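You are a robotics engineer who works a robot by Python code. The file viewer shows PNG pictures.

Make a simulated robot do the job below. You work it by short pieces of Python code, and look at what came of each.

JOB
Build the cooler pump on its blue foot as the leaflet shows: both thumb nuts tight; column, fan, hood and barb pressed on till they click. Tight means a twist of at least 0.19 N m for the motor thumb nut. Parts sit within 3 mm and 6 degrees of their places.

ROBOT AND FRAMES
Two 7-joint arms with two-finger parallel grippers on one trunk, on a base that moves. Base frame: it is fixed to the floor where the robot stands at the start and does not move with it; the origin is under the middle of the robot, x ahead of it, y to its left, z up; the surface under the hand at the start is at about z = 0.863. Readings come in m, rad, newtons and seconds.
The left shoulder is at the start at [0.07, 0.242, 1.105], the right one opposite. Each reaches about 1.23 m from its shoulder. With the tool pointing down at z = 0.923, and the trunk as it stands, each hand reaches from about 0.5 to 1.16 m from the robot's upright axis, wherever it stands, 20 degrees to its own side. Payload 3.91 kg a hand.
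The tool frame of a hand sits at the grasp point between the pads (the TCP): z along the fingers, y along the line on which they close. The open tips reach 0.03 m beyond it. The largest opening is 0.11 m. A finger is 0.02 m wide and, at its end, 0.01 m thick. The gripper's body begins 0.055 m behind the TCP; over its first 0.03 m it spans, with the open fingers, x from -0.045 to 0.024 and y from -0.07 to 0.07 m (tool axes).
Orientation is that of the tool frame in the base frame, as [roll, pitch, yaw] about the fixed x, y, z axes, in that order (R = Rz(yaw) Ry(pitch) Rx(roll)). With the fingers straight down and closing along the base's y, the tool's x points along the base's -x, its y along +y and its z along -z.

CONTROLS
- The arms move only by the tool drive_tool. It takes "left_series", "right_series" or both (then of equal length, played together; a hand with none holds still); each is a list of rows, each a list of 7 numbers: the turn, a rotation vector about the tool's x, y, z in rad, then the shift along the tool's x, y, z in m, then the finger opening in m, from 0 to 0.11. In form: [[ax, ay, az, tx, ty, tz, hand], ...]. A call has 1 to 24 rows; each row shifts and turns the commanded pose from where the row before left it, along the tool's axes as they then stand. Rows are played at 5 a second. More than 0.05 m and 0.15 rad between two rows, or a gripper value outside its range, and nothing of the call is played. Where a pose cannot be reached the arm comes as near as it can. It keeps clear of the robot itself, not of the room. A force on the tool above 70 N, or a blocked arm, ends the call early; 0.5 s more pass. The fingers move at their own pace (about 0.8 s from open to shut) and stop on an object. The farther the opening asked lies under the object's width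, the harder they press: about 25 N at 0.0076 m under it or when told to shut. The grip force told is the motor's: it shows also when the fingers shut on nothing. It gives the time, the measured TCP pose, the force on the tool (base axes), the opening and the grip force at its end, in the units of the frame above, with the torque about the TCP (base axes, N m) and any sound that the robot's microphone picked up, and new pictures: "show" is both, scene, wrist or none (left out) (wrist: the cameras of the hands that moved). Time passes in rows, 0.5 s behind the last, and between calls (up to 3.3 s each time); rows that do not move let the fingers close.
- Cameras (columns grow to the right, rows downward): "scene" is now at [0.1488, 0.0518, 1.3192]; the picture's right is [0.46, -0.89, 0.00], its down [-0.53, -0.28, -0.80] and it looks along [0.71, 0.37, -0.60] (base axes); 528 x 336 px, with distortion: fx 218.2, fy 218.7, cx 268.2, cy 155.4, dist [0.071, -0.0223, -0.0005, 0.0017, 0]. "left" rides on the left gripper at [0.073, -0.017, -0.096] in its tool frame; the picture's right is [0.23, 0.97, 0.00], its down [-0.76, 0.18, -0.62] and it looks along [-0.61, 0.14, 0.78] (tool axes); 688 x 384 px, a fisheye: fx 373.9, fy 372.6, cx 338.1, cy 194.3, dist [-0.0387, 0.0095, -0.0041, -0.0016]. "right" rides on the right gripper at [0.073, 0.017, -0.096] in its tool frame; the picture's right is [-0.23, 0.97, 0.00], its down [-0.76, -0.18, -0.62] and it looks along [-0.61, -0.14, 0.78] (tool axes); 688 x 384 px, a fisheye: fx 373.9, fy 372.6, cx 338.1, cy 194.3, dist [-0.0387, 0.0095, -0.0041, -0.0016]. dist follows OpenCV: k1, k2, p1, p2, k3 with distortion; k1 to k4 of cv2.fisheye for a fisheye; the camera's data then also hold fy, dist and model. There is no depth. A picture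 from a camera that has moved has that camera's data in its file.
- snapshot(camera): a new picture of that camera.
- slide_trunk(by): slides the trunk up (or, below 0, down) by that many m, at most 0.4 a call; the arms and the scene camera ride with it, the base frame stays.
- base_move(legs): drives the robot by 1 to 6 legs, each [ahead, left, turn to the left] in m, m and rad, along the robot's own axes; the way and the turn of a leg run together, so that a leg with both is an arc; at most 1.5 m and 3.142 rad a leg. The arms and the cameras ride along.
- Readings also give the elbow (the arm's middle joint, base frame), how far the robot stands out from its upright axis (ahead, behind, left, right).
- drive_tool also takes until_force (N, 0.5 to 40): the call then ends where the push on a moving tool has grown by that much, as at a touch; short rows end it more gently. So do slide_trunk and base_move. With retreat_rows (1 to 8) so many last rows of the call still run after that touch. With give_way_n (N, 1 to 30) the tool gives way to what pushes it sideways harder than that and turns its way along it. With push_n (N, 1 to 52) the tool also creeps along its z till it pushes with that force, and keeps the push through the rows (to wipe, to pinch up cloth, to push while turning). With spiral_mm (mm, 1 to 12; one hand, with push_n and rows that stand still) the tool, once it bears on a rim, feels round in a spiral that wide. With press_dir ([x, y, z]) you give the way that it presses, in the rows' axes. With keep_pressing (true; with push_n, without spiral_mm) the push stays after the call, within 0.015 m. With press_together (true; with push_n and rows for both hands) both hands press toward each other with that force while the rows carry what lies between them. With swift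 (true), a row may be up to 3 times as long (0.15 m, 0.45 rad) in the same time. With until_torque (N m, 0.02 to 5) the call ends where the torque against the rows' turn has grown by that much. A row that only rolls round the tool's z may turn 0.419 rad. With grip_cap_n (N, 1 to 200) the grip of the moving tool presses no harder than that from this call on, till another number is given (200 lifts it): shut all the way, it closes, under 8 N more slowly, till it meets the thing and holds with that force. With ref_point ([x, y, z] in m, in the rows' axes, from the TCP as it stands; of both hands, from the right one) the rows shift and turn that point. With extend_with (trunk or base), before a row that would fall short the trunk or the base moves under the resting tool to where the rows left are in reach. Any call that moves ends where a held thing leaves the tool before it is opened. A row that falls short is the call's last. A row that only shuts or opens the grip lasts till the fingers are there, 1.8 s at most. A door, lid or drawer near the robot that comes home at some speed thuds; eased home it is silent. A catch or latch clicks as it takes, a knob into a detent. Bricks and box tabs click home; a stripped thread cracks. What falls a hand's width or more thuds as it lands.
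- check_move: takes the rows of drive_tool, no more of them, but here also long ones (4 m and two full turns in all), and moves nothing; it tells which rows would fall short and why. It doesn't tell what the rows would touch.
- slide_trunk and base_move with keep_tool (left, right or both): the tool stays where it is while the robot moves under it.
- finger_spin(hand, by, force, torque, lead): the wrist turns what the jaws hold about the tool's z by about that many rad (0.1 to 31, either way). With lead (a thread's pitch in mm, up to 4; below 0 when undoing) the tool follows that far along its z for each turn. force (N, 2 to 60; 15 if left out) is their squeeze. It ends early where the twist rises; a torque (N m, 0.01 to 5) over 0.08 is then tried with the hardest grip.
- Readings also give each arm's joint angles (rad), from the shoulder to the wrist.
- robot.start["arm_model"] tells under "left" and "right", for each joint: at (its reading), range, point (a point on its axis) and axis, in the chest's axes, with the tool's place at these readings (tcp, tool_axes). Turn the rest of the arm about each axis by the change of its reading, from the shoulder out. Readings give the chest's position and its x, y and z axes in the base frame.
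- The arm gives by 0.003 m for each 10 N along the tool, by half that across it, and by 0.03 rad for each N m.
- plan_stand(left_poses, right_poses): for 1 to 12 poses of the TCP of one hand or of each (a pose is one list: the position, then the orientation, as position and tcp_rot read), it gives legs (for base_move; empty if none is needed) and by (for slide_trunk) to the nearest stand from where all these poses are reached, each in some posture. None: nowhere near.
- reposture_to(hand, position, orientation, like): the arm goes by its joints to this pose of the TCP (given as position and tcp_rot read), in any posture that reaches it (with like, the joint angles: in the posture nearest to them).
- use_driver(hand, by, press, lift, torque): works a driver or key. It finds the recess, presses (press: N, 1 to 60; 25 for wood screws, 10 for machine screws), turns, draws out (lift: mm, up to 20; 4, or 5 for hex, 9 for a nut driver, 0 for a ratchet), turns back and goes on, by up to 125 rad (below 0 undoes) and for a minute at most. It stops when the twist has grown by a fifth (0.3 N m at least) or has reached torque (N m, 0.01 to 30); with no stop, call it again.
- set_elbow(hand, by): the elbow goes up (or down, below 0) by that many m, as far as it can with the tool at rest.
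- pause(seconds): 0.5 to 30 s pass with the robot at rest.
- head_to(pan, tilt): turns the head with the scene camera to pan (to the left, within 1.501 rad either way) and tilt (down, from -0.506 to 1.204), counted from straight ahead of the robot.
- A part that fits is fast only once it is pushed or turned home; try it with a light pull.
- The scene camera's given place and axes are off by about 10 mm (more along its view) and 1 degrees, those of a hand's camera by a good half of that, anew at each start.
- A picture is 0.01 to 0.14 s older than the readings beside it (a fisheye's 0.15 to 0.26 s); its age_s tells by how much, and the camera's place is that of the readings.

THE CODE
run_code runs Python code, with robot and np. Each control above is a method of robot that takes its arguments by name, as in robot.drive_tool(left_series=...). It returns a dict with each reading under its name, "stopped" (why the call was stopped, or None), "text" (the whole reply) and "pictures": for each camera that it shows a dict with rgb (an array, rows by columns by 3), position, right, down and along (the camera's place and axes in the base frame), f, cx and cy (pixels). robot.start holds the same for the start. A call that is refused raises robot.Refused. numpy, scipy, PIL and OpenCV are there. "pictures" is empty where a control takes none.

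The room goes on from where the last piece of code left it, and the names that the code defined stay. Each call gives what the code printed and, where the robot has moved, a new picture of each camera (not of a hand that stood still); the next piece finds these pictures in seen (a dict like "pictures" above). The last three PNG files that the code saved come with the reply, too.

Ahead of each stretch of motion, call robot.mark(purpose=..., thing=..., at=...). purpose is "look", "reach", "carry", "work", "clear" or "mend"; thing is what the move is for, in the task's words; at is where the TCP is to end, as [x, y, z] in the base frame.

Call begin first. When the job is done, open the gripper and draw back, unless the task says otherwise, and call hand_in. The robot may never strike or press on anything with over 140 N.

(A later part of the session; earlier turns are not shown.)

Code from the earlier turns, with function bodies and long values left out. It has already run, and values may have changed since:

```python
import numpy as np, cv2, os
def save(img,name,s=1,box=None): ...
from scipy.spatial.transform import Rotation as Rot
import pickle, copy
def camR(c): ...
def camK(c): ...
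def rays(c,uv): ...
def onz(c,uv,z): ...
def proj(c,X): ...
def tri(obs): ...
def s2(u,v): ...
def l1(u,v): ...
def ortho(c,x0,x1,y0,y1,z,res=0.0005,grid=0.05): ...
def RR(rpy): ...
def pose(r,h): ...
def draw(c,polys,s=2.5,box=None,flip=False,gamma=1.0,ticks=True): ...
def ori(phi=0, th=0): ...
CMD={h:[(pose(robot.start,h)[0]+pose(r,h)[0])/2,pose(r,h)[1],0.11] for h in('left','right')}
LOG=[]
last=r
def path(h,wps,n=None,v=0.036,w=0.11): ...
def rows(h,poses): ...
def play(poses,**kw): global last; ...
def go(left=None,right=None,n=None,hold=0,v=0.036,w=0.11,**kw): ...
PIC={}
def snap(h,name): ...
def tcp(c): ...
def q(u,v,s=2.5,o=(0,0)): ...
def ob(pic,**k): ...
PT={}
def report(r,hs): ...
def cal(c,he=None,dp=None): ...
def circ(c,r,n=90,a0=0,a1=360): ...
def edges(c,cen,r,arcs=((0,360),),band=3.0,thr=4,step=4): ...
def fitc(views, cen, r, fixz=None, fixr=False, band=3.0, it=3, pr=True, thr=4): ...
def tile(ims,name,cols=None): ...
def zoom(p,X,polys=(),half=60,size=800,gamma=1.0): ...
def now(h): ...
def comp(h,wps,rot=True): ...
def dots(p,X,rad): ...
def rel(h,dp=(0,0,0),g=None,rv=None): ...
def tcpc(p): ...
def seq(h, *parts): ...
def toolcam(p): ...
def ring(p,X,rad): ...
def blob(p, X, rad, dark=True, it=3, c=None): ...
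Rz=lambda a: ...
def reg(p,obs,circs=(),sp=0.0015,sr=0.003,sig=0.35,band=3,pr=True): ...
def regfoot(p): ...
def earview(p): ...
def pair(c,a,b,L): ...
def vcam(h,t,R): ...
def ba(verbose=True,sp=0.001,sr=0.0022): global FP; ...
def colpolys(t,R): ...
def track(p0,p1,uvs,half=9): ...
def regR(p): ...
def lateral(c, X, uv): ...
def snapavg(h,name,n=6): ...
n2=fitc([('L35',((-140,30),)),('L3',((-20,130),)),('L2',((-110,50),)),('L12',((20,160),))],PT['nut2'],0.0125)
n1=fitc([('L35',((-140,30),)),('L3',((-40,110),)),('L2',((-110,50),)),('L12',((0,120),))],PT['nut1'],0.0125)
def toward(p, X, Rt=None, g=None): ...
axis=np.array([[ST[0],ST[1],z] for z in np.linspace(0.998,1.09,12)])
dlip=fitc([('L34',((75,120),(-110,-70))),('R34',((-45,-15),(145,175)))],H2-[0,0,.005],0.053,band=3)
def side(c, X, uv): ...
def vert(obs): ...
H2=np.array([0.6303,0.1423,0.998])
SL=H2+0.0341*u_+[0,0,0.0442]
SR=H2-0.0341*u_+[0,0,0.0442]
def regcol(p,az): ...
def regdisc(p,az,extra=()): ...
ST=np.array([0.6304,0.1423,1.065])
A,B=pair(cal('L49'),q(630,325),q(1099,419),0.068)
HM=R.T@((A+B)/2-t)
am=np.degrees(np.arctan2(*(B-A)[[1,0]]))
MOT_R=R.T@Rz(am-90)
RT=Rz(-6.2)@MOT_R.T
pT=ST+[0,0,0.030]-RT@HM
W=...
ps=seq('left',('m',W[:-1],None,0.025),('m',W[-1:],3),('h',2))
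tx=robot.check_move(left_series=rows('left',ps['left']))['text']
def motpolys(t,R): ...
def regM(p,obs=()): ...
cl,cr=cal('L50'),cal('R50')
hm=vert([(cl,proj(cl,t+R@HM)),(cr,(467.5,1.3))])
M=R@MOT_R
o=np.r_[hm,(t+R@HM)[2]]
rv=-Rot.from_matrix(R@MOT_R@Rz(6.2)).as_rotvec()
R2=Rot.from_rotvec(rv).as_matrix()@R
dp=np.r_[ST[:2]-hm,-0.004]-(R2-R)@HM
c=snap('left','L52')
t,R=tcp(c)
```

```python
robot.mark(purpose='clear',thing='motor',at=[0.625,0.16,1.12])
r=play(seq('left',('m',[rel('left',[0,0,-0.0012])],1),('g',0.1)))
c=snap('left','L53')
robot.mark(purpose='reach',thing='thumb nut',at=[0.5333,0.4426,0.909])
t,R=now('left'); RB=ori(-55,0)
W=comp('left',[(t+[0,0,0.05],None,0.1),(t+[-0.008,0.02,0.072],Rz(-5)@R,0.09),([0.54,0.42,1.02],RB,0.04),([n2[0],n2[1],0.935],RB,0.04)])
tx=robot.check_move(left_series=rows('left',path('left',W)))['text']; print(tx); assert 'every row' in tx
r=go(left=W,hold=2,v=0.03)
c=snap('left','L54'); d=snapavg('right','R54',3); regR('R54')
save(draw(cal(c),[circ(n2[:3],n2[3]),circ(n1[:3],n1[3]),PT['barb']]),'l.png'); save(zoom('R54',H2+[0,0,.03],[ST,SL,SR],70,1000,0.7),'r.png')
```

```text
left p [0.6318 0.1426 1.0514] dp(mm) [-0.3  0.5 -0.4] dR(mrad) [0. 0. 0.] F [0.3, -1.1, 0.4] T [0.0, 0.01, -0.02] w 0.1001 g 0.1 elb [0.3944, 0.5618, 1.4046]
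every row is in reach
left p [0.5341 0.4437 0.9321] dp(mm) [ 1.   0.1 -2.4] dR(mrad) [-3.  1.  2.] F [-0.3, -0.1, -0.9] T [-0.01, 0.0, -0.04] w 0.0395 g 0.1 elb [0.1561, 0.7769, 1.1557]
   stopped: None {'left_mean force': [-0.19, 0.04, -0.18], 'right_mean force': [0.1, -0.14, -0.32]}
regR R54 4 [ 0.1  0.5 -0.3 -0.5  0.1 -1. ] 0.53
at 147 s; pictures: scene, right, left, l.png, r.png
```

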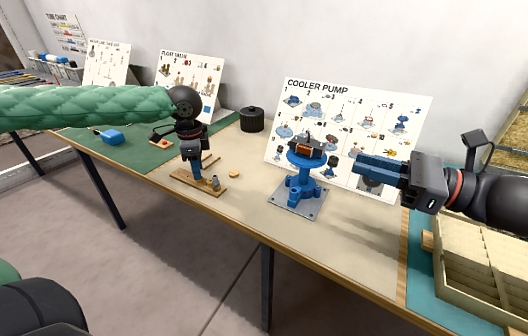

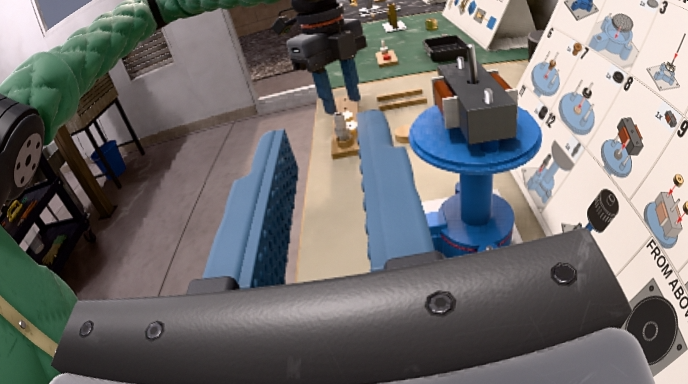

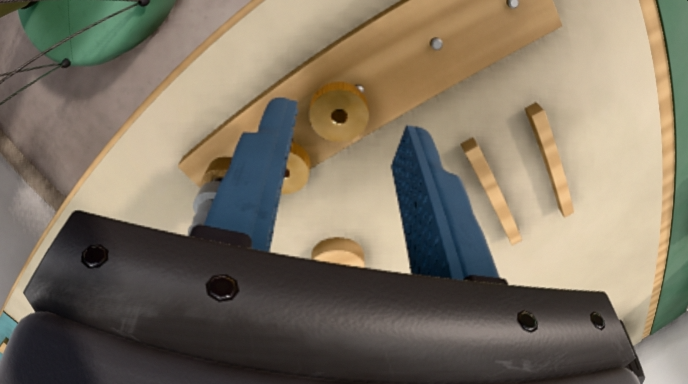

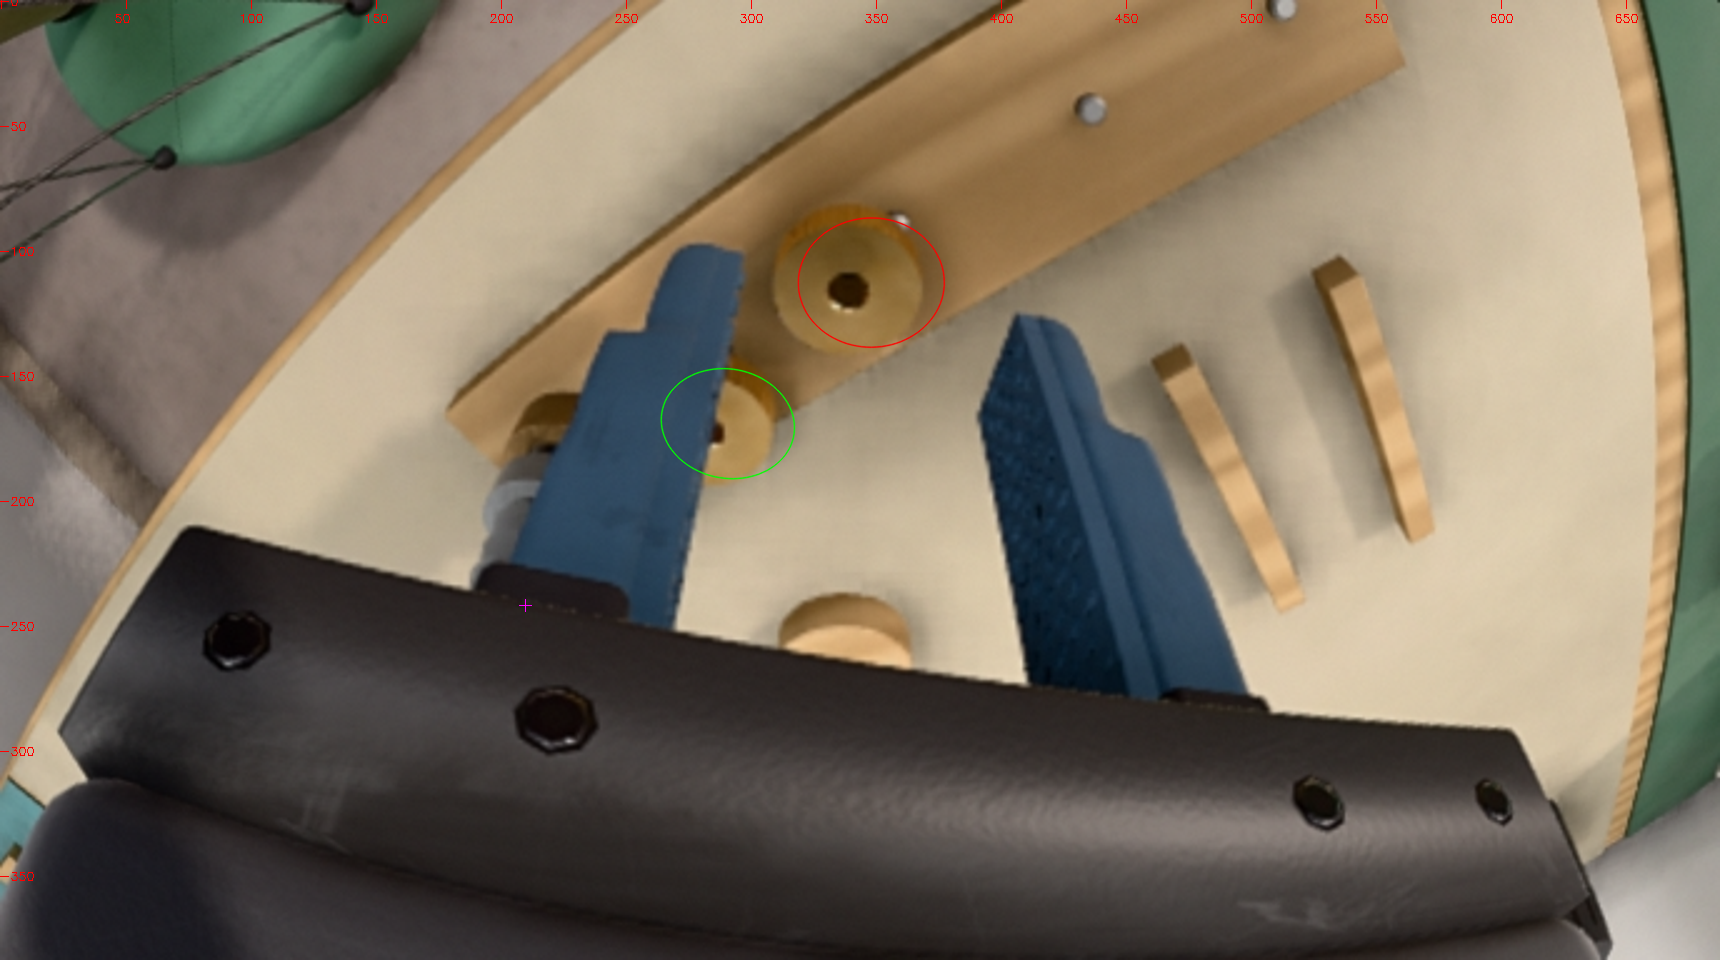

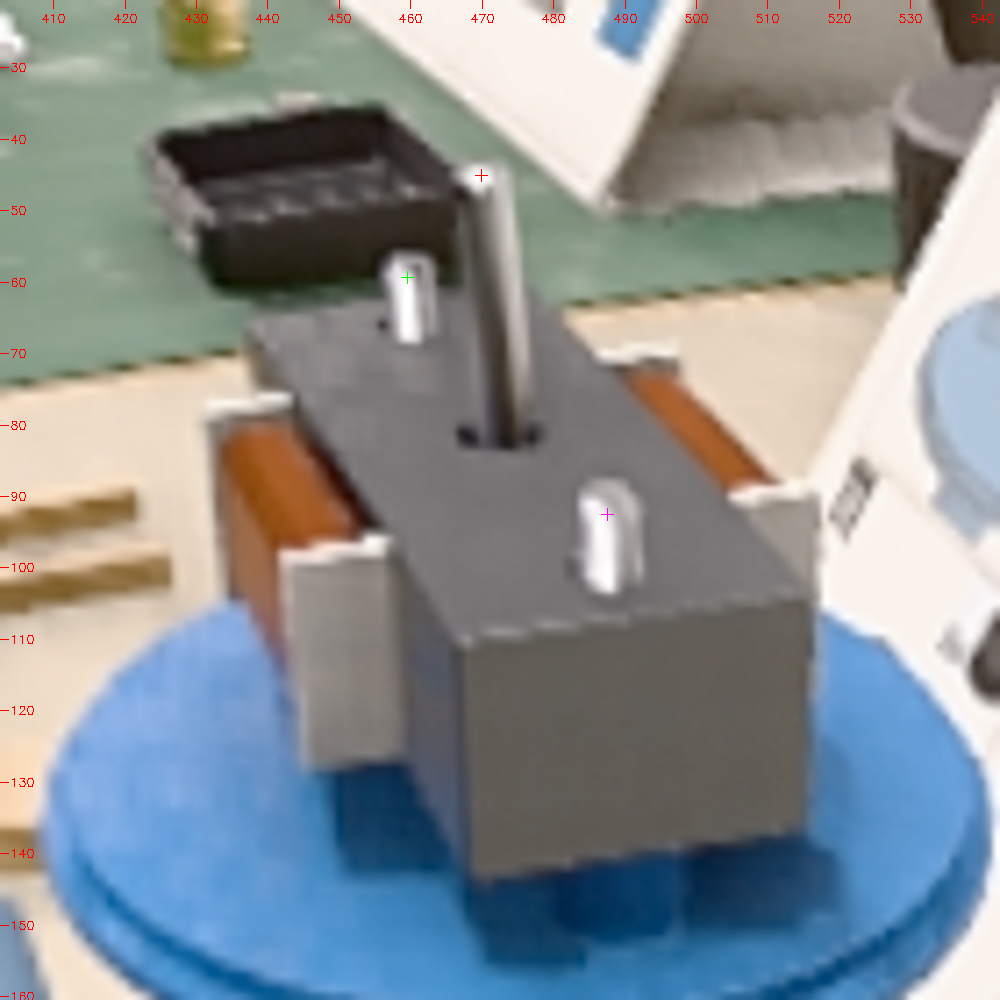

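```python
SL[2]=SR[2]=1.0438
reg('L54',[(n2[:3],q(848,291)),('sling',q(1091,110)),('bd_c',q(1407,66))],sp=0.0025)
print(tcpc('L54')[0]); fitc([('L54',((-130,40),))],n2[:3],n2[3])
r=play(seq('left',('m',[toward('L54',[n2[0],n2[1],0.9092],RB,0.034)],5),('h',1),('g',0.01),('h',1)))
c=snap('left','L55'); t,R=tcp(c); print(t)
b=fitc([('L55',((-110,45),))],t+[0,0,-0.0245],0.0122,band=6); fitc([('L55',((20,250),))],b[:3],0.0033)
save(zoom('L55',b[:3],[circ(b[:3],b[3])],70,900,0.8),'l.png')
```

```text
reg L54 [ 1.5  3.7 -0.  -0.8  0.4  3.3] [-0.2 -0.1  0.9  1.2 -0.2 -0.8] [] 
[0.5351 0.4453 0.9317]
['L54'] [533.27 442.47 884.75  12.24] n [30] med 0.04
left p [0.5322 0.4417 0.9098] dp(mm) [ 1.   0.8 -2.3] dR(mrad) [-5. -3.  3.] F [0.3, 0.0, 0.7] T [0.0, -0.03, -0.03] w 0.0238 g 25.2 elb [0.1548, 0.7728, 1.1552]
   stopped: None {'left_mean force': [-0.02, 0.18, 0.26], 'right_mean force': [-0.1, 0.1, -0.01]}
[0.5328 0.4402 0.9094]
['L55'] [531.84 441.55 884.95  12.17] n [38] med 0.07
['L55'] [531.64 441.96 884.95   3.38] n [58] med 0.04
at 149 s; pictures: scene, left, l.png
```

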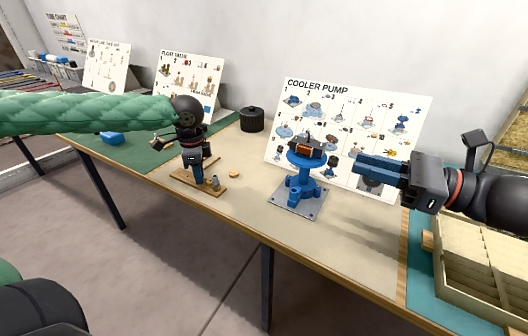

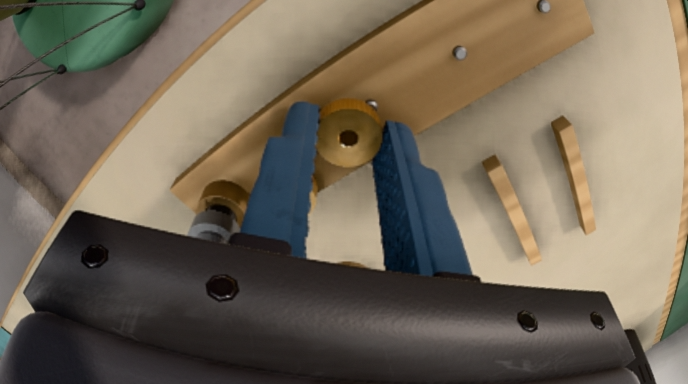

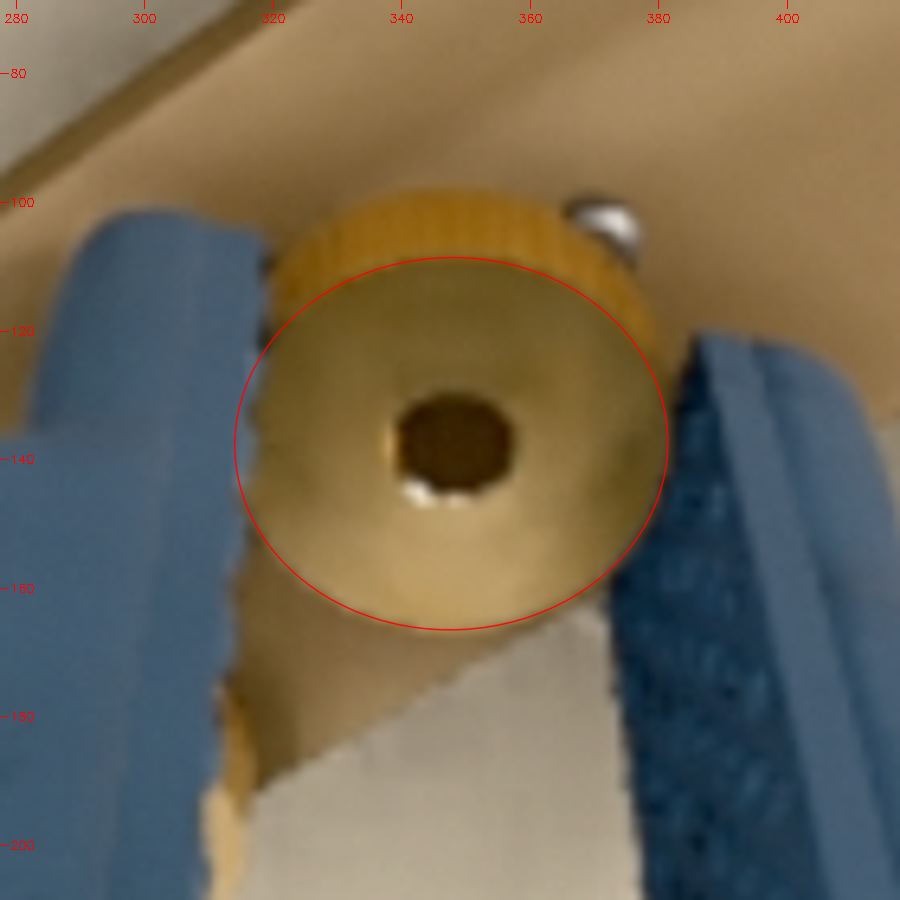

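```python
HB=R.T@(b[:3]-t); print(HB); RS=R
robot.mark(purpose='carry',thing='thumb nut',at=[0.634,0.176,1.08])
pT=SL+[0,0,0.017]-RS@HB
W=comp('left',[(t+[0,0,0.045],None,None),([0.595,0.30,1.08],None,None),(pT+[-0.006,0.03,0.024],None,None),(pT+[0,0,0.014],None,None),(pT,None,None)])
r=play(seq('left',('m',W[:-1],None,0.03),('m',W[-1:],3),('h',1)))
c=snap('left','L56'); d=snapavg('right','R56',3); regR('R56')
t,R=tcpc('L56'); print(t+R@HB)
def vline(X): return np.array([[X[0],X[1],z] for z in np.linspace(1.03,1.07,5)])
tile([zoom('L56',SL,[SL,circ(dlip[:3],dlip[3]),[t+R@(HB+[0,0,z]) for z in np.linspace(0,.04,9)]],130,900,0.8),zoom('R56',SL,[vline(SL),circ(t+R@HB-[0,0,.012],0.0122)],35,900,0.7)],'a.png')
```

```text
[ 0.0017 -0.0001  0.0245]
left p [0.6331 0.1757 1.0873] dp(mm) [-0.2  0.1 -0.6] dR(mrad) [-4. -2.  3.] F [0.0, -0.3, 0.0] T [0.01, -0.01, -0.01] w 0.0238 g 25.1 elb [0.3728, 0.6001, 1.3802]
regR R56 6 [ 0.1 -1.3 -0.2  0.3  0.2 -0.8] 0.48
[0.6315 0.1759 1.0631]
at 154 s; pictures: scene, right, left, a.png
```

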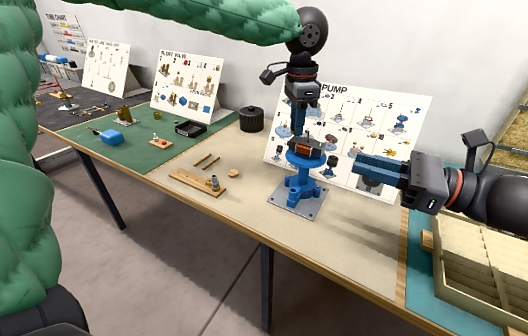

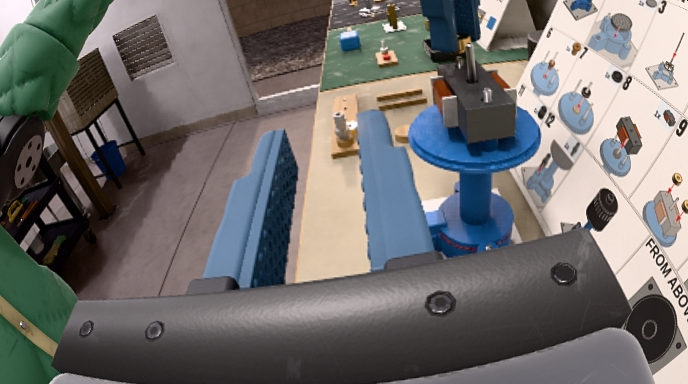

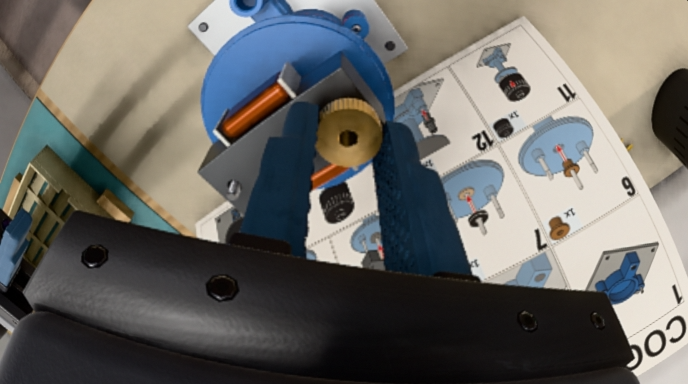

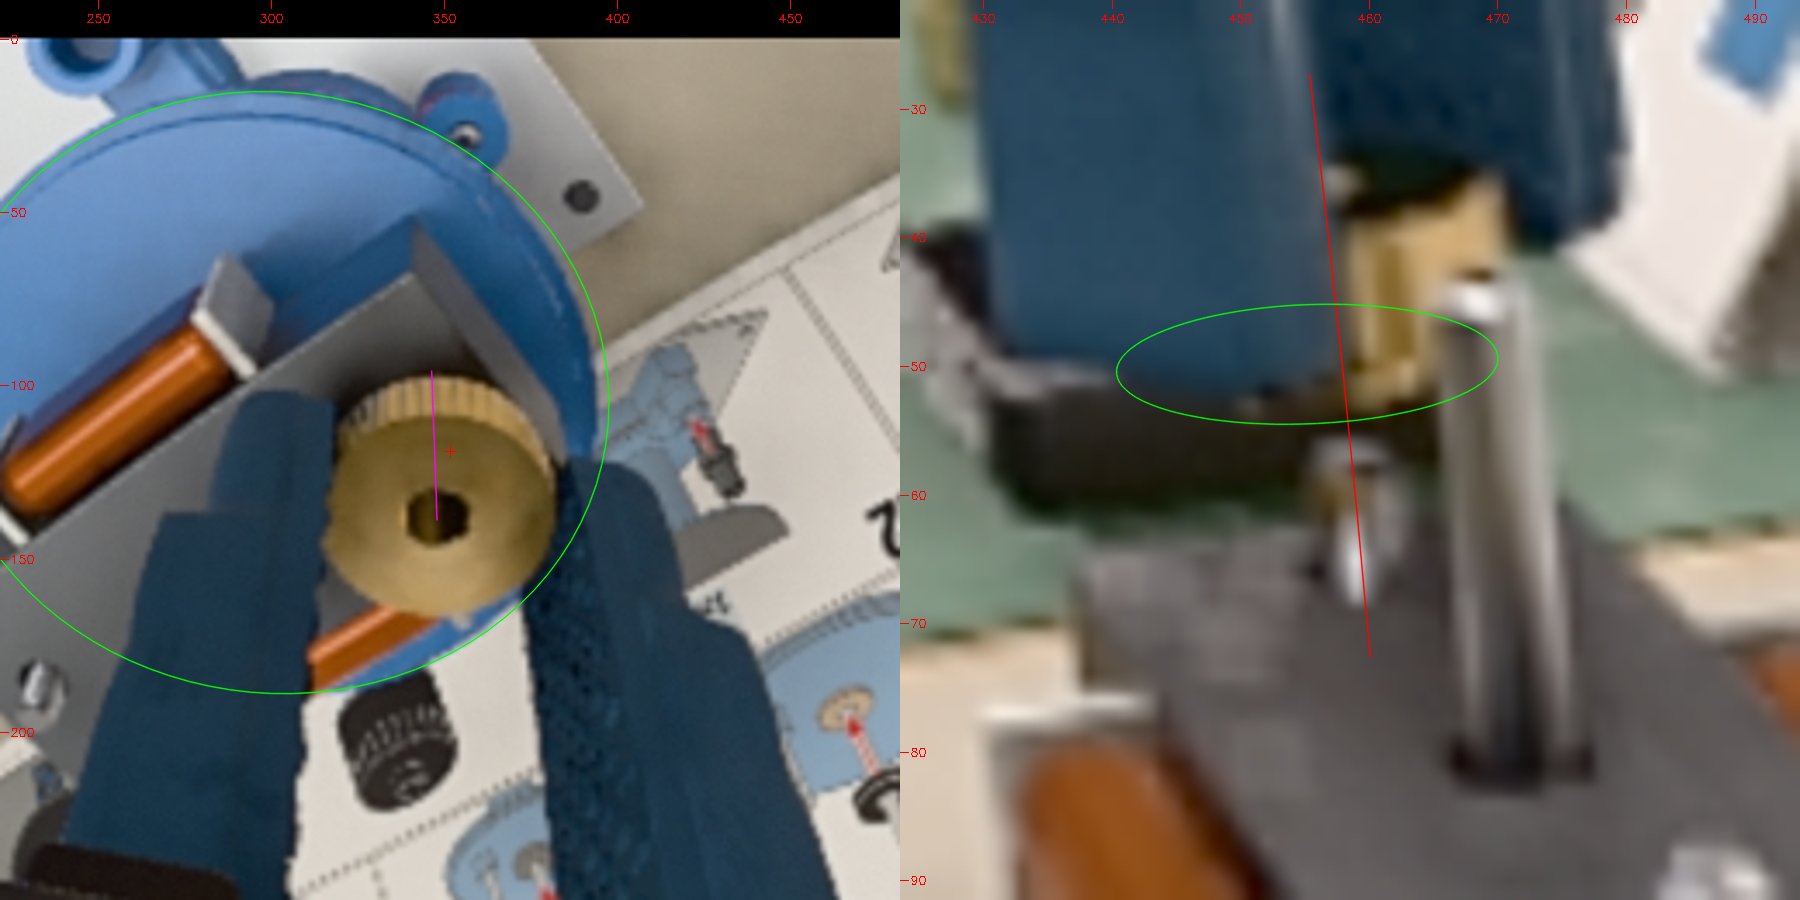

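```python
def regN(p,ob_=()):
    reg(p,[(n,blob(p,PT[n],0.0042)) for n in('pl_FL','pl_NR')]+list(ob_),[(dlip[:3],dlip[3],((45,90),(190,215)))],sr=0.002,band=4)
regN('L56',[(SR,(232.5,189.5))])
t,R=tcpc('L56'); nb=t+R@(HB+[0,0,.012]); print(nb,Rot.from_matrix(R@RS.T).as_rotvec(),R[:,2])
cr=cal('R56'); s_,k=side(cr,t+R@HB,(470.6,38)); print('right edge seen at',k*1e3,'mm from the centre (12.2 expected)')
print('stud by L53',[onz(cal('L52'),uv,SL[2]) for uv in((247.5,141),(441.5,178))])
dp=np.r_[SL[:2]+[0.0002,-0.0001]-nb[:2],0]; print(dp); assert np.linalg.norm(dp)<0.003 and abs(k-0.0122)<0.001
r=play(seq('left',('m',[rel('left',dp+[0,0,-0.003]),rel('left',dp+[0,0,-0.014])],9)),until_force=4)
c=snap('left','L57'); d=snapavg('right','R57',3); regR('R57'); regN('L57')
t,R=tcpc('L57'); print(t+R@(HB+[0,0,.012]))
tile([zoom('L57',SL,[SL,circ(dlip[:3],dlip[3])],100,900,0.8),zoom('R57',SL,[vline(SL),circ(t+R@HB-[0,0,.012],0.0122)],35,900,0.7)],'a.png')
```

```text
reg L56 [ 1.1 -0.4  1.2  9.7 -1.8  0.4] [ 0.  -0.3  1.  -0.  -0.9  4.7] [19] 0.16
[0.6329 0.1768 1.0519] [ 0.0107 -0.0013  0.0009] [ 0.0036  0.0084 -1.    ]
right edge seen at 12.618569599658962 mm from the centre (12.2 expected)
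stud by L53 [array([0.6264, 0.1084, 1.0438]), array([0.633 , 0.1742, 1.0438])]
[ 0.0013 -0.0007  0.    ]
left p [0.6353 0.1742 1.0768] dp(mm) [ 0.7 -0.6  2.9] dR(mrad) [-4. -2.  3.] F [1.1, -0.4, 0.6] T [-0.01, -0.02, 0.02] w 0.0238 g 25.1 elb [0.3759, 0.5954, 1.3767]
   stopped: stopped in row 8 (left hand): the force on the tool changed by as much as was asked; the commanded pose now lies on the row's line, as far along as the tool got {'stopped in row 8 (left hand)': "the force on the tool changed by as much as was asked; the commanded pose now lies on the row's line, as far along as the tool got"}
regR R57 6 [ 0.2 -1.2 -0.4  0.4  0.1 -0.7] 0.41
reg L57 [-0.5 -0.2 -0.4  4.2 -3.1  0.3] [ 0.4 -0.1  0.6  0.1] [19] 0.08
[0.6338 0.1761 1.0412]
at 156 s; pictures: scene, left, a.png
```

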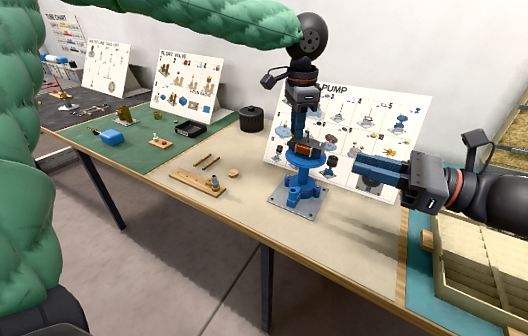

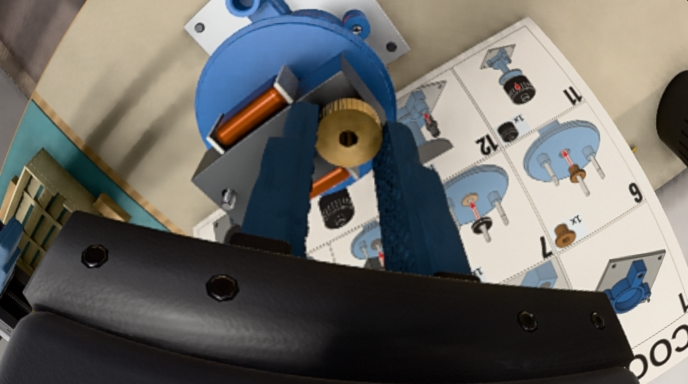

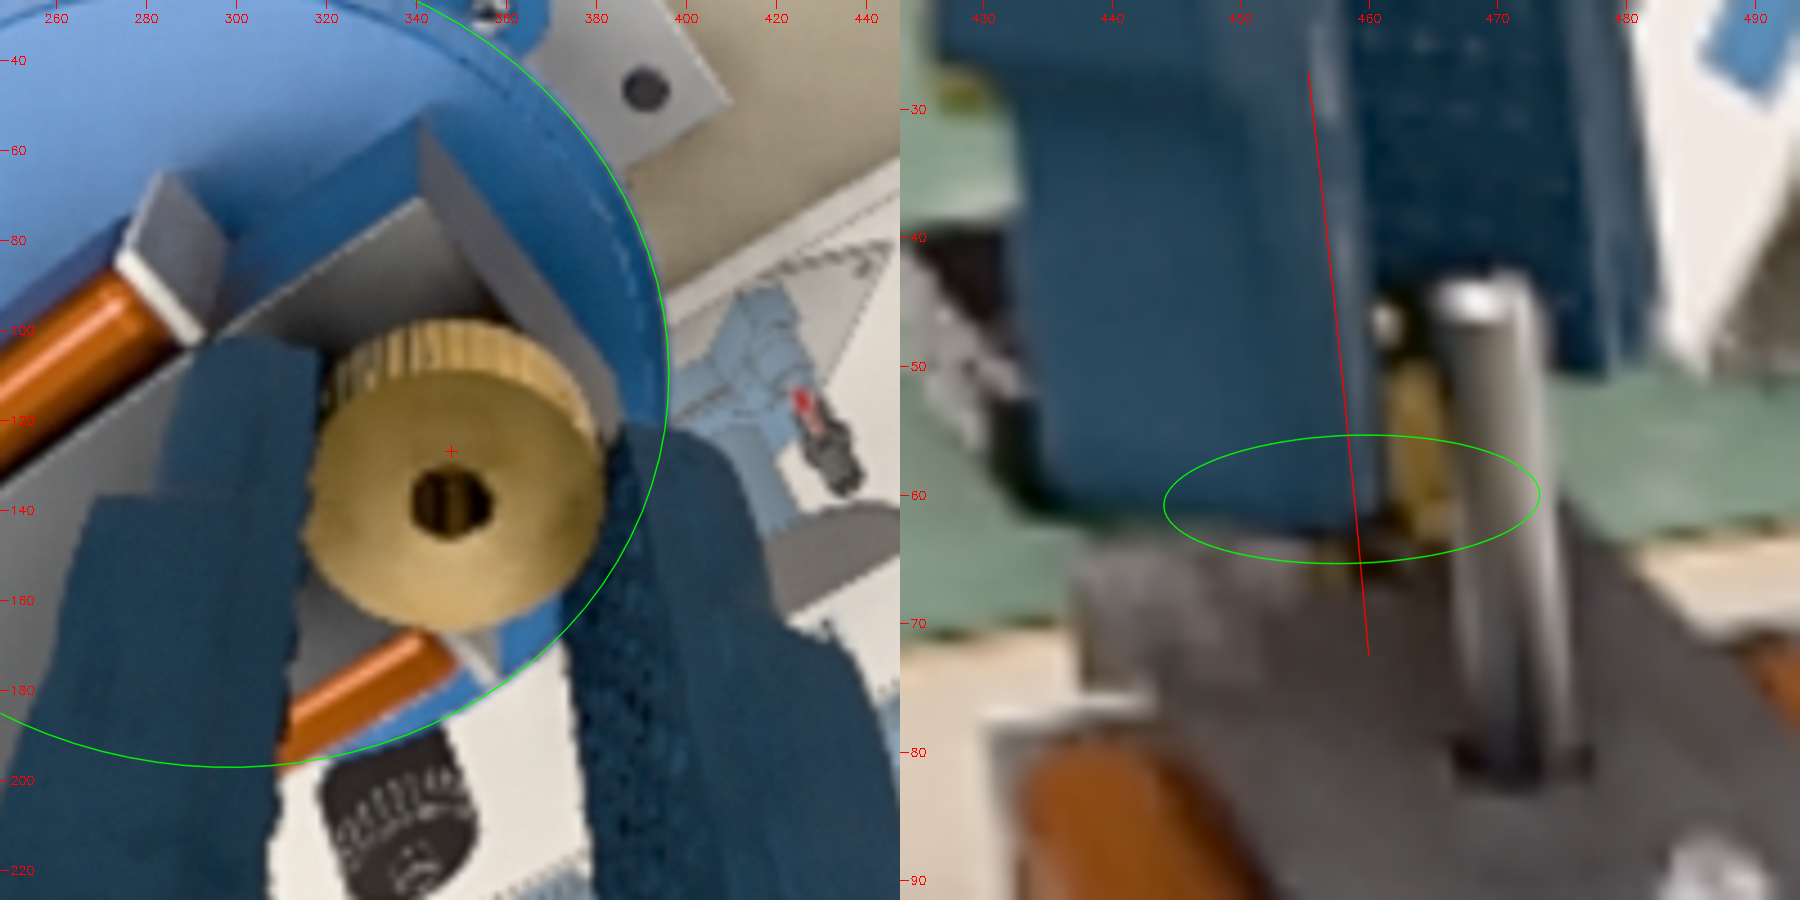

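```python
JK="left joints allow a turn about the tool's z of"
print(last[JK],last['left_joint angles'])
robot.mark(purpose='work',thing='thumb nut',at=[0.634,0.176,1.071])
def raw(rows_,**kw):
    global last
    r=robot.drive_tool(left_series=rows_,**kw); last=r; sync(r,rows_[-1][6]); return r
def sync(r,g=None):
    global last
    last=r; CMD['left'][0],CMD['left'][1]=pose(r,'left')
    if g is not None: CMD['left'][2]=g
    LOG.append((copy.deepcopy(CMD),{k:v for k,v in r.items() if k!='pictures'})); report(r,['left'])
    R=CMD['left'][1]; print('   yaw',round(np.degrees(np.arctan2(-R[1,0],-R[0,0])),1),'z axis',R[:,2],r.get(JK),'t',r['time_s'])
n=int(min(2.5,last[JK][0]-0.3)/0.31)
r=raw([[0,0,0.31,0,0,0,0.01]]*n,push_n=4,ref_point=[0.0017,0,0.03],until_torque=0.18)
c=snap('left','L58'); d=snapavg('right','R58',3); regR('R58'); t,R=tcp(c); print(t+R@(HB+[0,0,.012]))
tile([zoom('L58',SL,[SL,circ(dlip[:3],dlip[3])],100,900,0.8),zoom('R58',SL,[vline(SL),circ(np.r_[SL[:2],1.0532],0.0122)],35,900,0.7)],'a.png')
```

```text
[3.142, -2.967] [-0.796, 2.37, 0.99, 2.1, 2.032, -1.325, 0.147]
left p [0.6312 0.1764 1.0769] dp(mm) [0. 0. 0.] dR(mrad) [0. 0. 0.] F [-1.7, -2.9, 3.1] T [-0.04, 0.04, 0.02] w 0.0236 g 25.1 elb [0.3967, 0.6232, 1.3171]
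   yaw 162.5 z axis [ 0.0049 -0.0009 -1.    ] [0.698, -5.411] t 157.8
regR R58 6 [ 0.  -1.3 -0.1  0.3  0.1 -0.8] 0.29
[0.6332 0.176  1.0412]
at 158 s; pictures: scene, left, a.png
```

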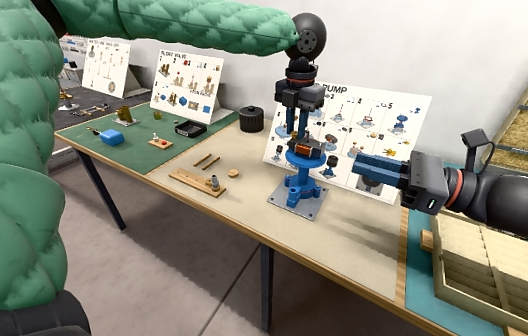

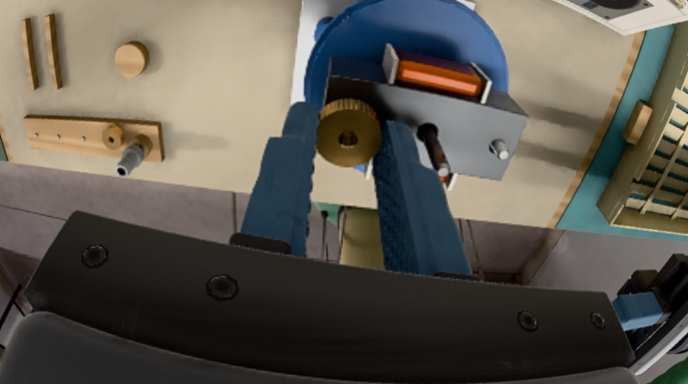

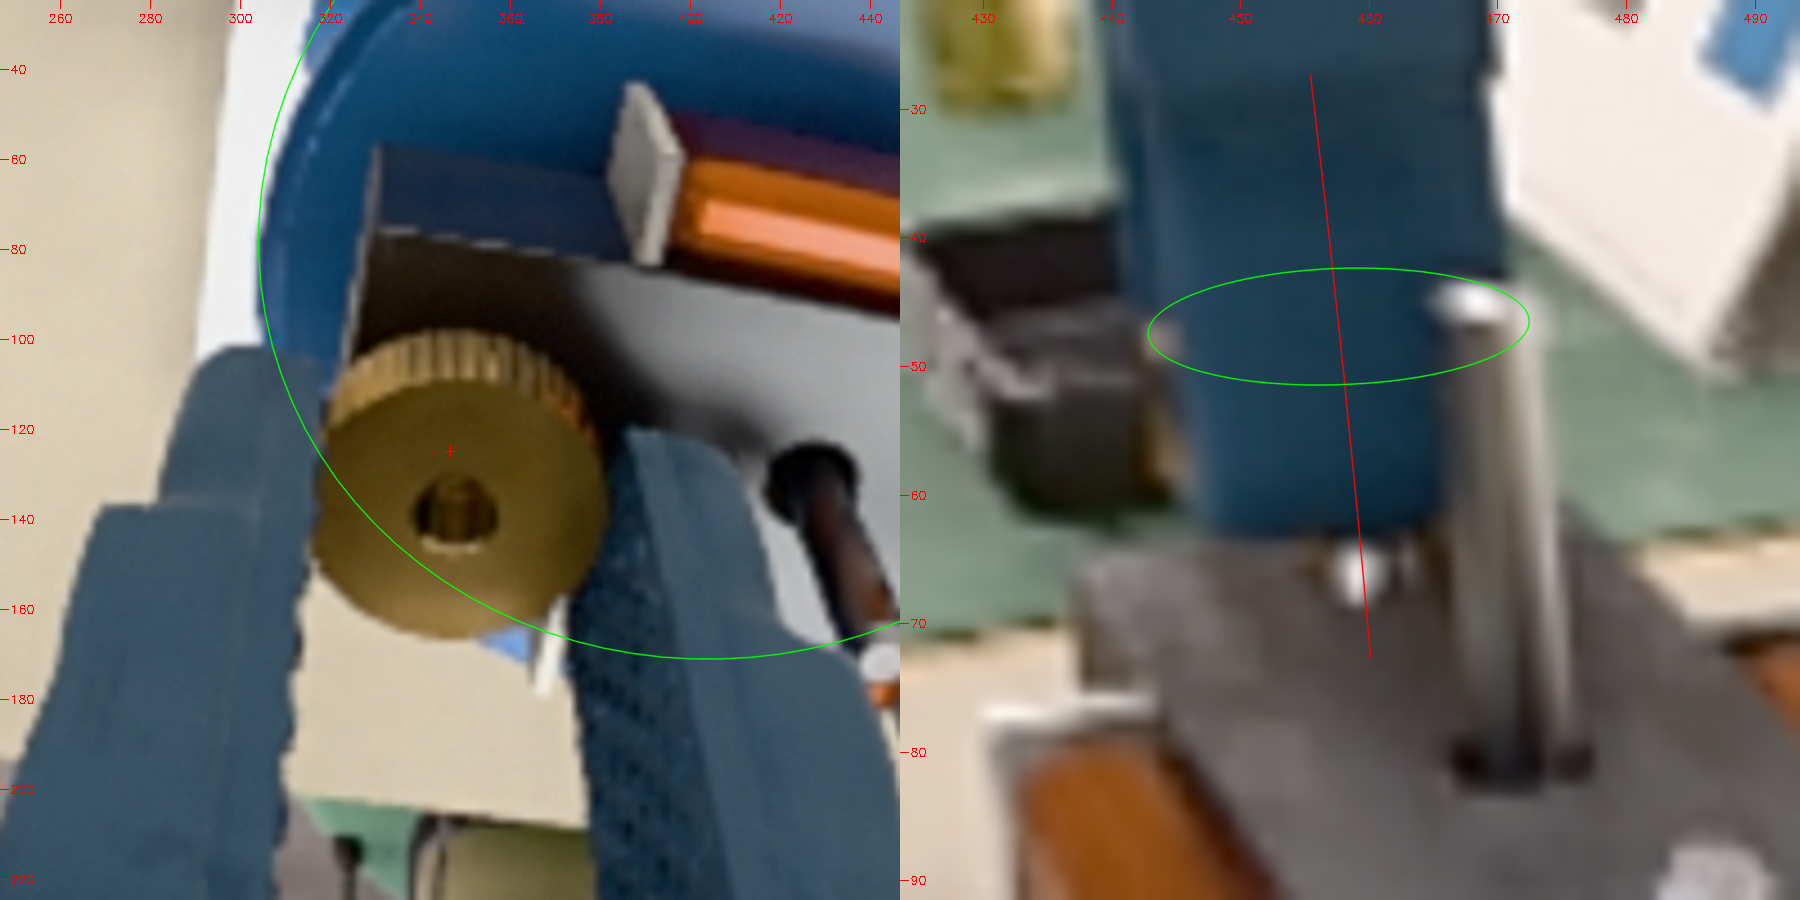

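```python
snap('left','L59'); snap('right','R59')
regR('R59')
print(last['text'])
a=zoom('R59',SL+np.array([0,0,0.003]),half=30,size=720,gamma=0.7)
b=draw(cal('L59'),(),s=1.8,gamma=0.8)
tile([a,b],'a.png')
```

```text
regR R59 6 [ 0.  -1.3 -0.1  0.3  0.1 -0.8] 0.29
time_s: 157.8
left_position: [0.6312, 0.1764, 1.0769]
left_tcp_rot: [-3.141, -0.005, -0.306]
left_ft_force: [-1.7, -2.9, 3.1]
left_torque: [-0.04, 0.04, 0.02]
left_width: 0.0236
left_grip_force: 25.1
left_joint angles: [-0.96, 2.302, 1.192, 2.107, 1.951, -1.449, -2.279]
left_elbow: [0.3967, 0.6232, 1.3171]
right_position: [0.5188, -0.0043, 1.0787]
right_tcp_rot: [0.39, -1.566, -2.051]
right_ft_force: [0.8, 0.6, 0.2]
right_torque: [0.04, 0.02, 0.03]
right_width: 0.0262
right_grip_force: 0.1
right_joint angles: [1.571, 1.014, -1.63, 2.445, -2.498, -0.066, 0.871]
right_elbow: [0.387, -0.6798, 1.1017]
left joints allow a turn about the tool's z of: [0.698, -5.411]
trunk travel left (down, up): [-0.55, 0.39]
robot x, y, heading: [-0.0011, -0.002, 0.004]
stands out: [0.732, 0.27, 0.711, 0.763]
chest position: [0.0086, -0.0005, 1.1051]
chest axes: [[1.0, -0.0001, -0.0078], [0.0001, 1.0, 0.0006], [0.0078, -0.0006, 1.0]]
head pan, tilt: [0.422, 0.552]
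at 158 s; pictures: none, as the robot has not moved
```

View /tmp/a.png

```text
The path /tmp/a.png does not exist. Please provide a valid path.
```

View /workdir/runs/start0/a.png

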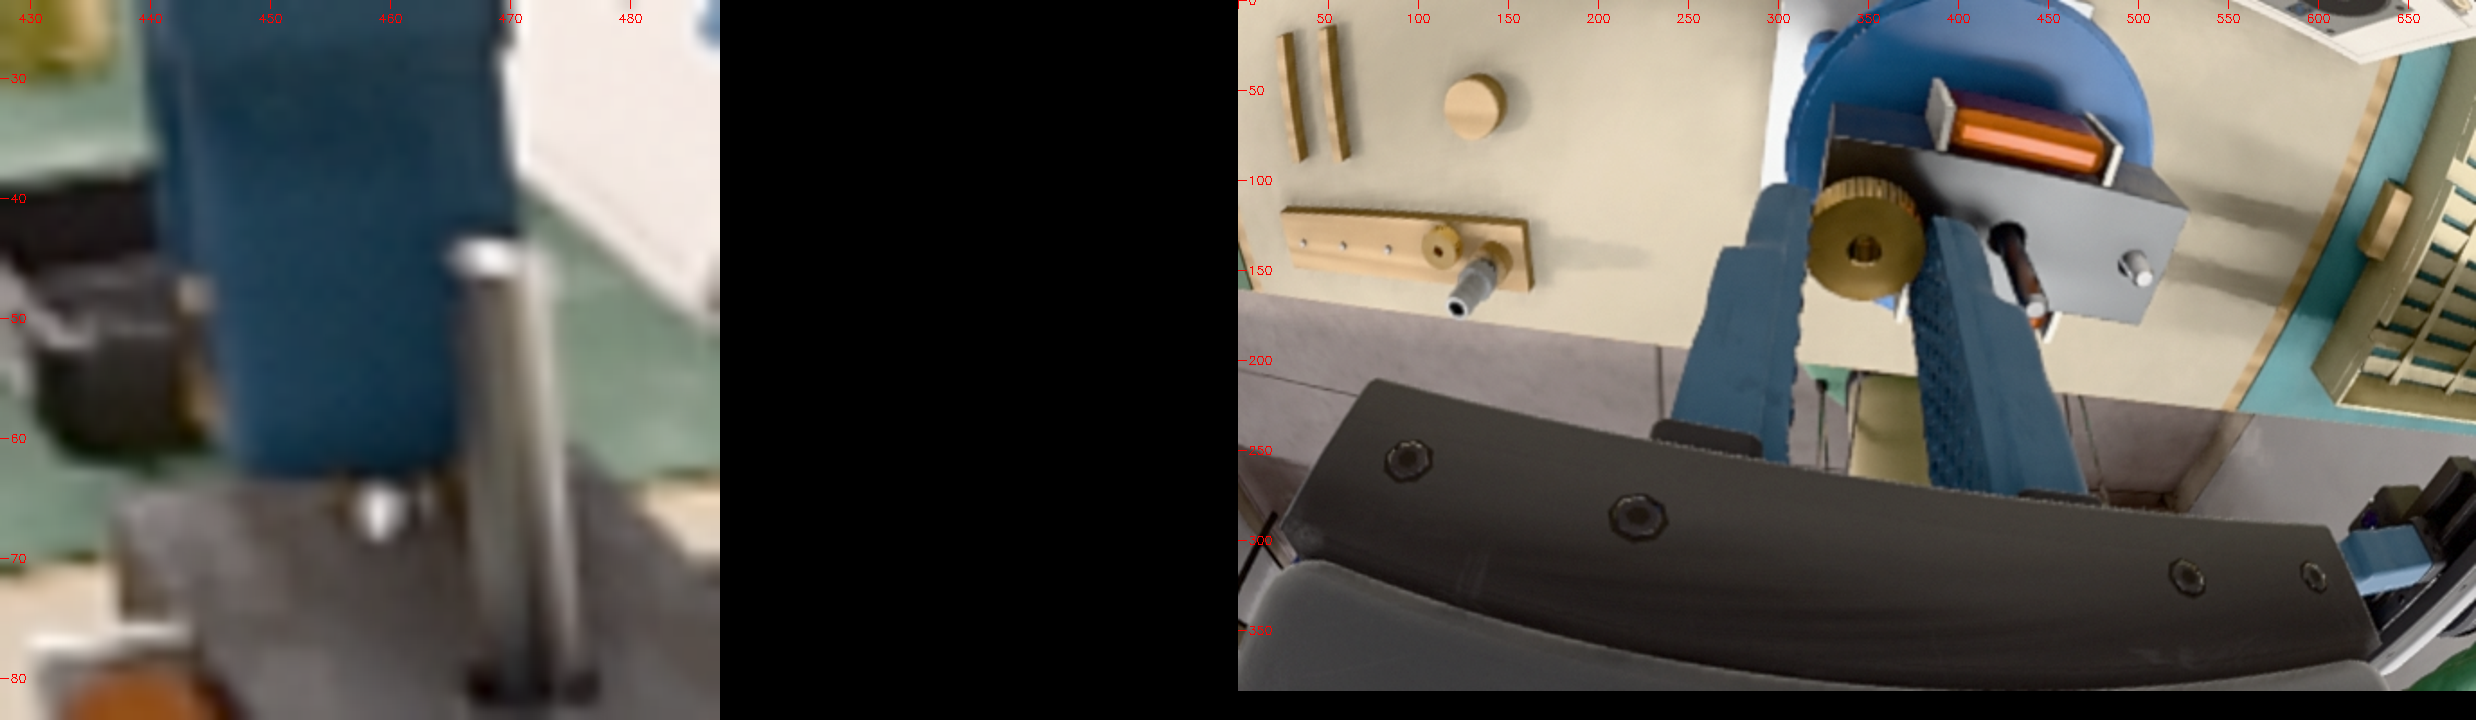

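```python
import os
import time
print([(f,time.time()-os.path.getmtime(f)) for f in os.listdir('.')])
print(a.shape,b.shape)
tile([a,b],'l.png')
```

```text
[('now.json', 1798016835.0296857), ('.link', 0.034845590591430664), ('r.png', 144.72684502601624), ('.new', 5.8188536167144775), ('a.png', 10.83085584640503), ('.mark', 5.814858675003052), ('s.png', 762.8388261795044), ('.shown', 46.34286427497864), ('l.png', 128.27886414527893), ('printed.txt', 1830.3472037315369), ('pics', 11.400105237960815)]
(720, 720, 3) (691, 1238, 3)
at 158 s; pictures: none, as the robot has not moved
```

```python
robot.mark(purpose='work',thing='thumb nut',at=[0.633,0.177,1.072])
g=0.031
r=raw([[0,0,0,0,0,0,g],[0,0,-0.14,0.0017,0,0,g]]+[[0,0,-0.403,0,0,0,g]]*6)
snap('left','L60'); snap('right','R60'); regR('R60')
a=zoom('R60',SL+np.array([0,0,0.003]),half=30,size=720,gamma=0.7)
b=draw(cal('L60'),(),s=1.8,gamma=0.8)
tile([a,b],'a.png')
```

```text
left p [0.6341 0.1758 1.0743] dp(mm) [0. 0. 0.] dR(mrad) [0. 0. 0.] F [0.0, 0.3, -1.0] T [0.01, 0.05, 0.04] w 0.0308 g 0.1 elb [0.3579, 0.5644, 1.4324]
   yaw -50.9 z axis [-0.0013  0.0041 -1.    ] [3.316, -2.967] t 160.9
regR R60 6 [ 0.2 -1.4 -0.1  0.6  0.5 -0.6] 0.15
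at 161 s; pictures: scene, left
```

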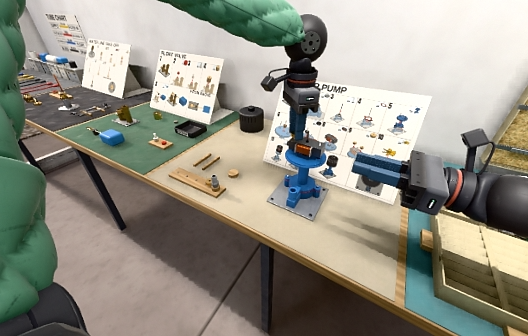

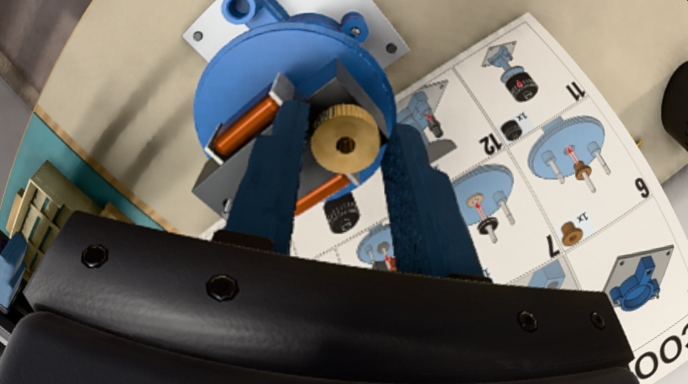

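View /workdir/runs/start0/a.png

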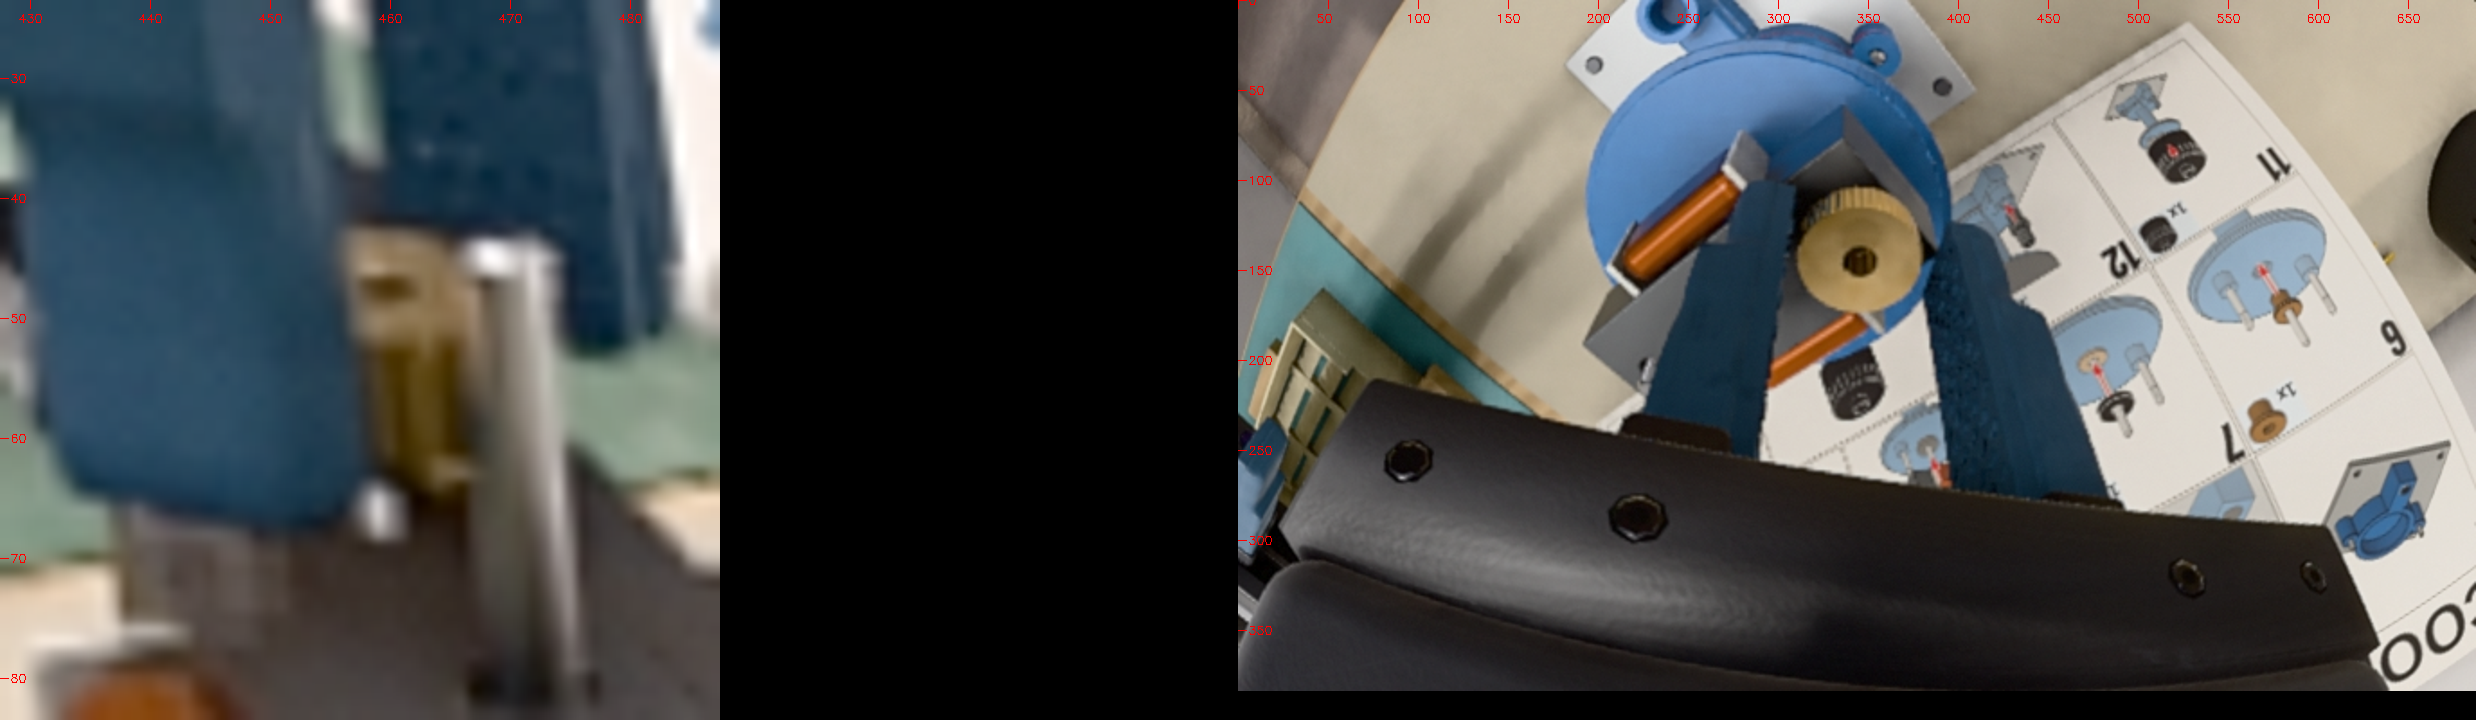

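```python
t,R=tcp(PIC['L60']); print(t,R)
```

```text
[0.6336 0.1745 1.075 ] [[-0.6303  0.7763 -0.0006]
 [ 0.7763  0.6303  0.0038]
 [ 0.0033  0.0019 -1.    ]]
at 161 s; pictures: none, as the robot has not moved
```

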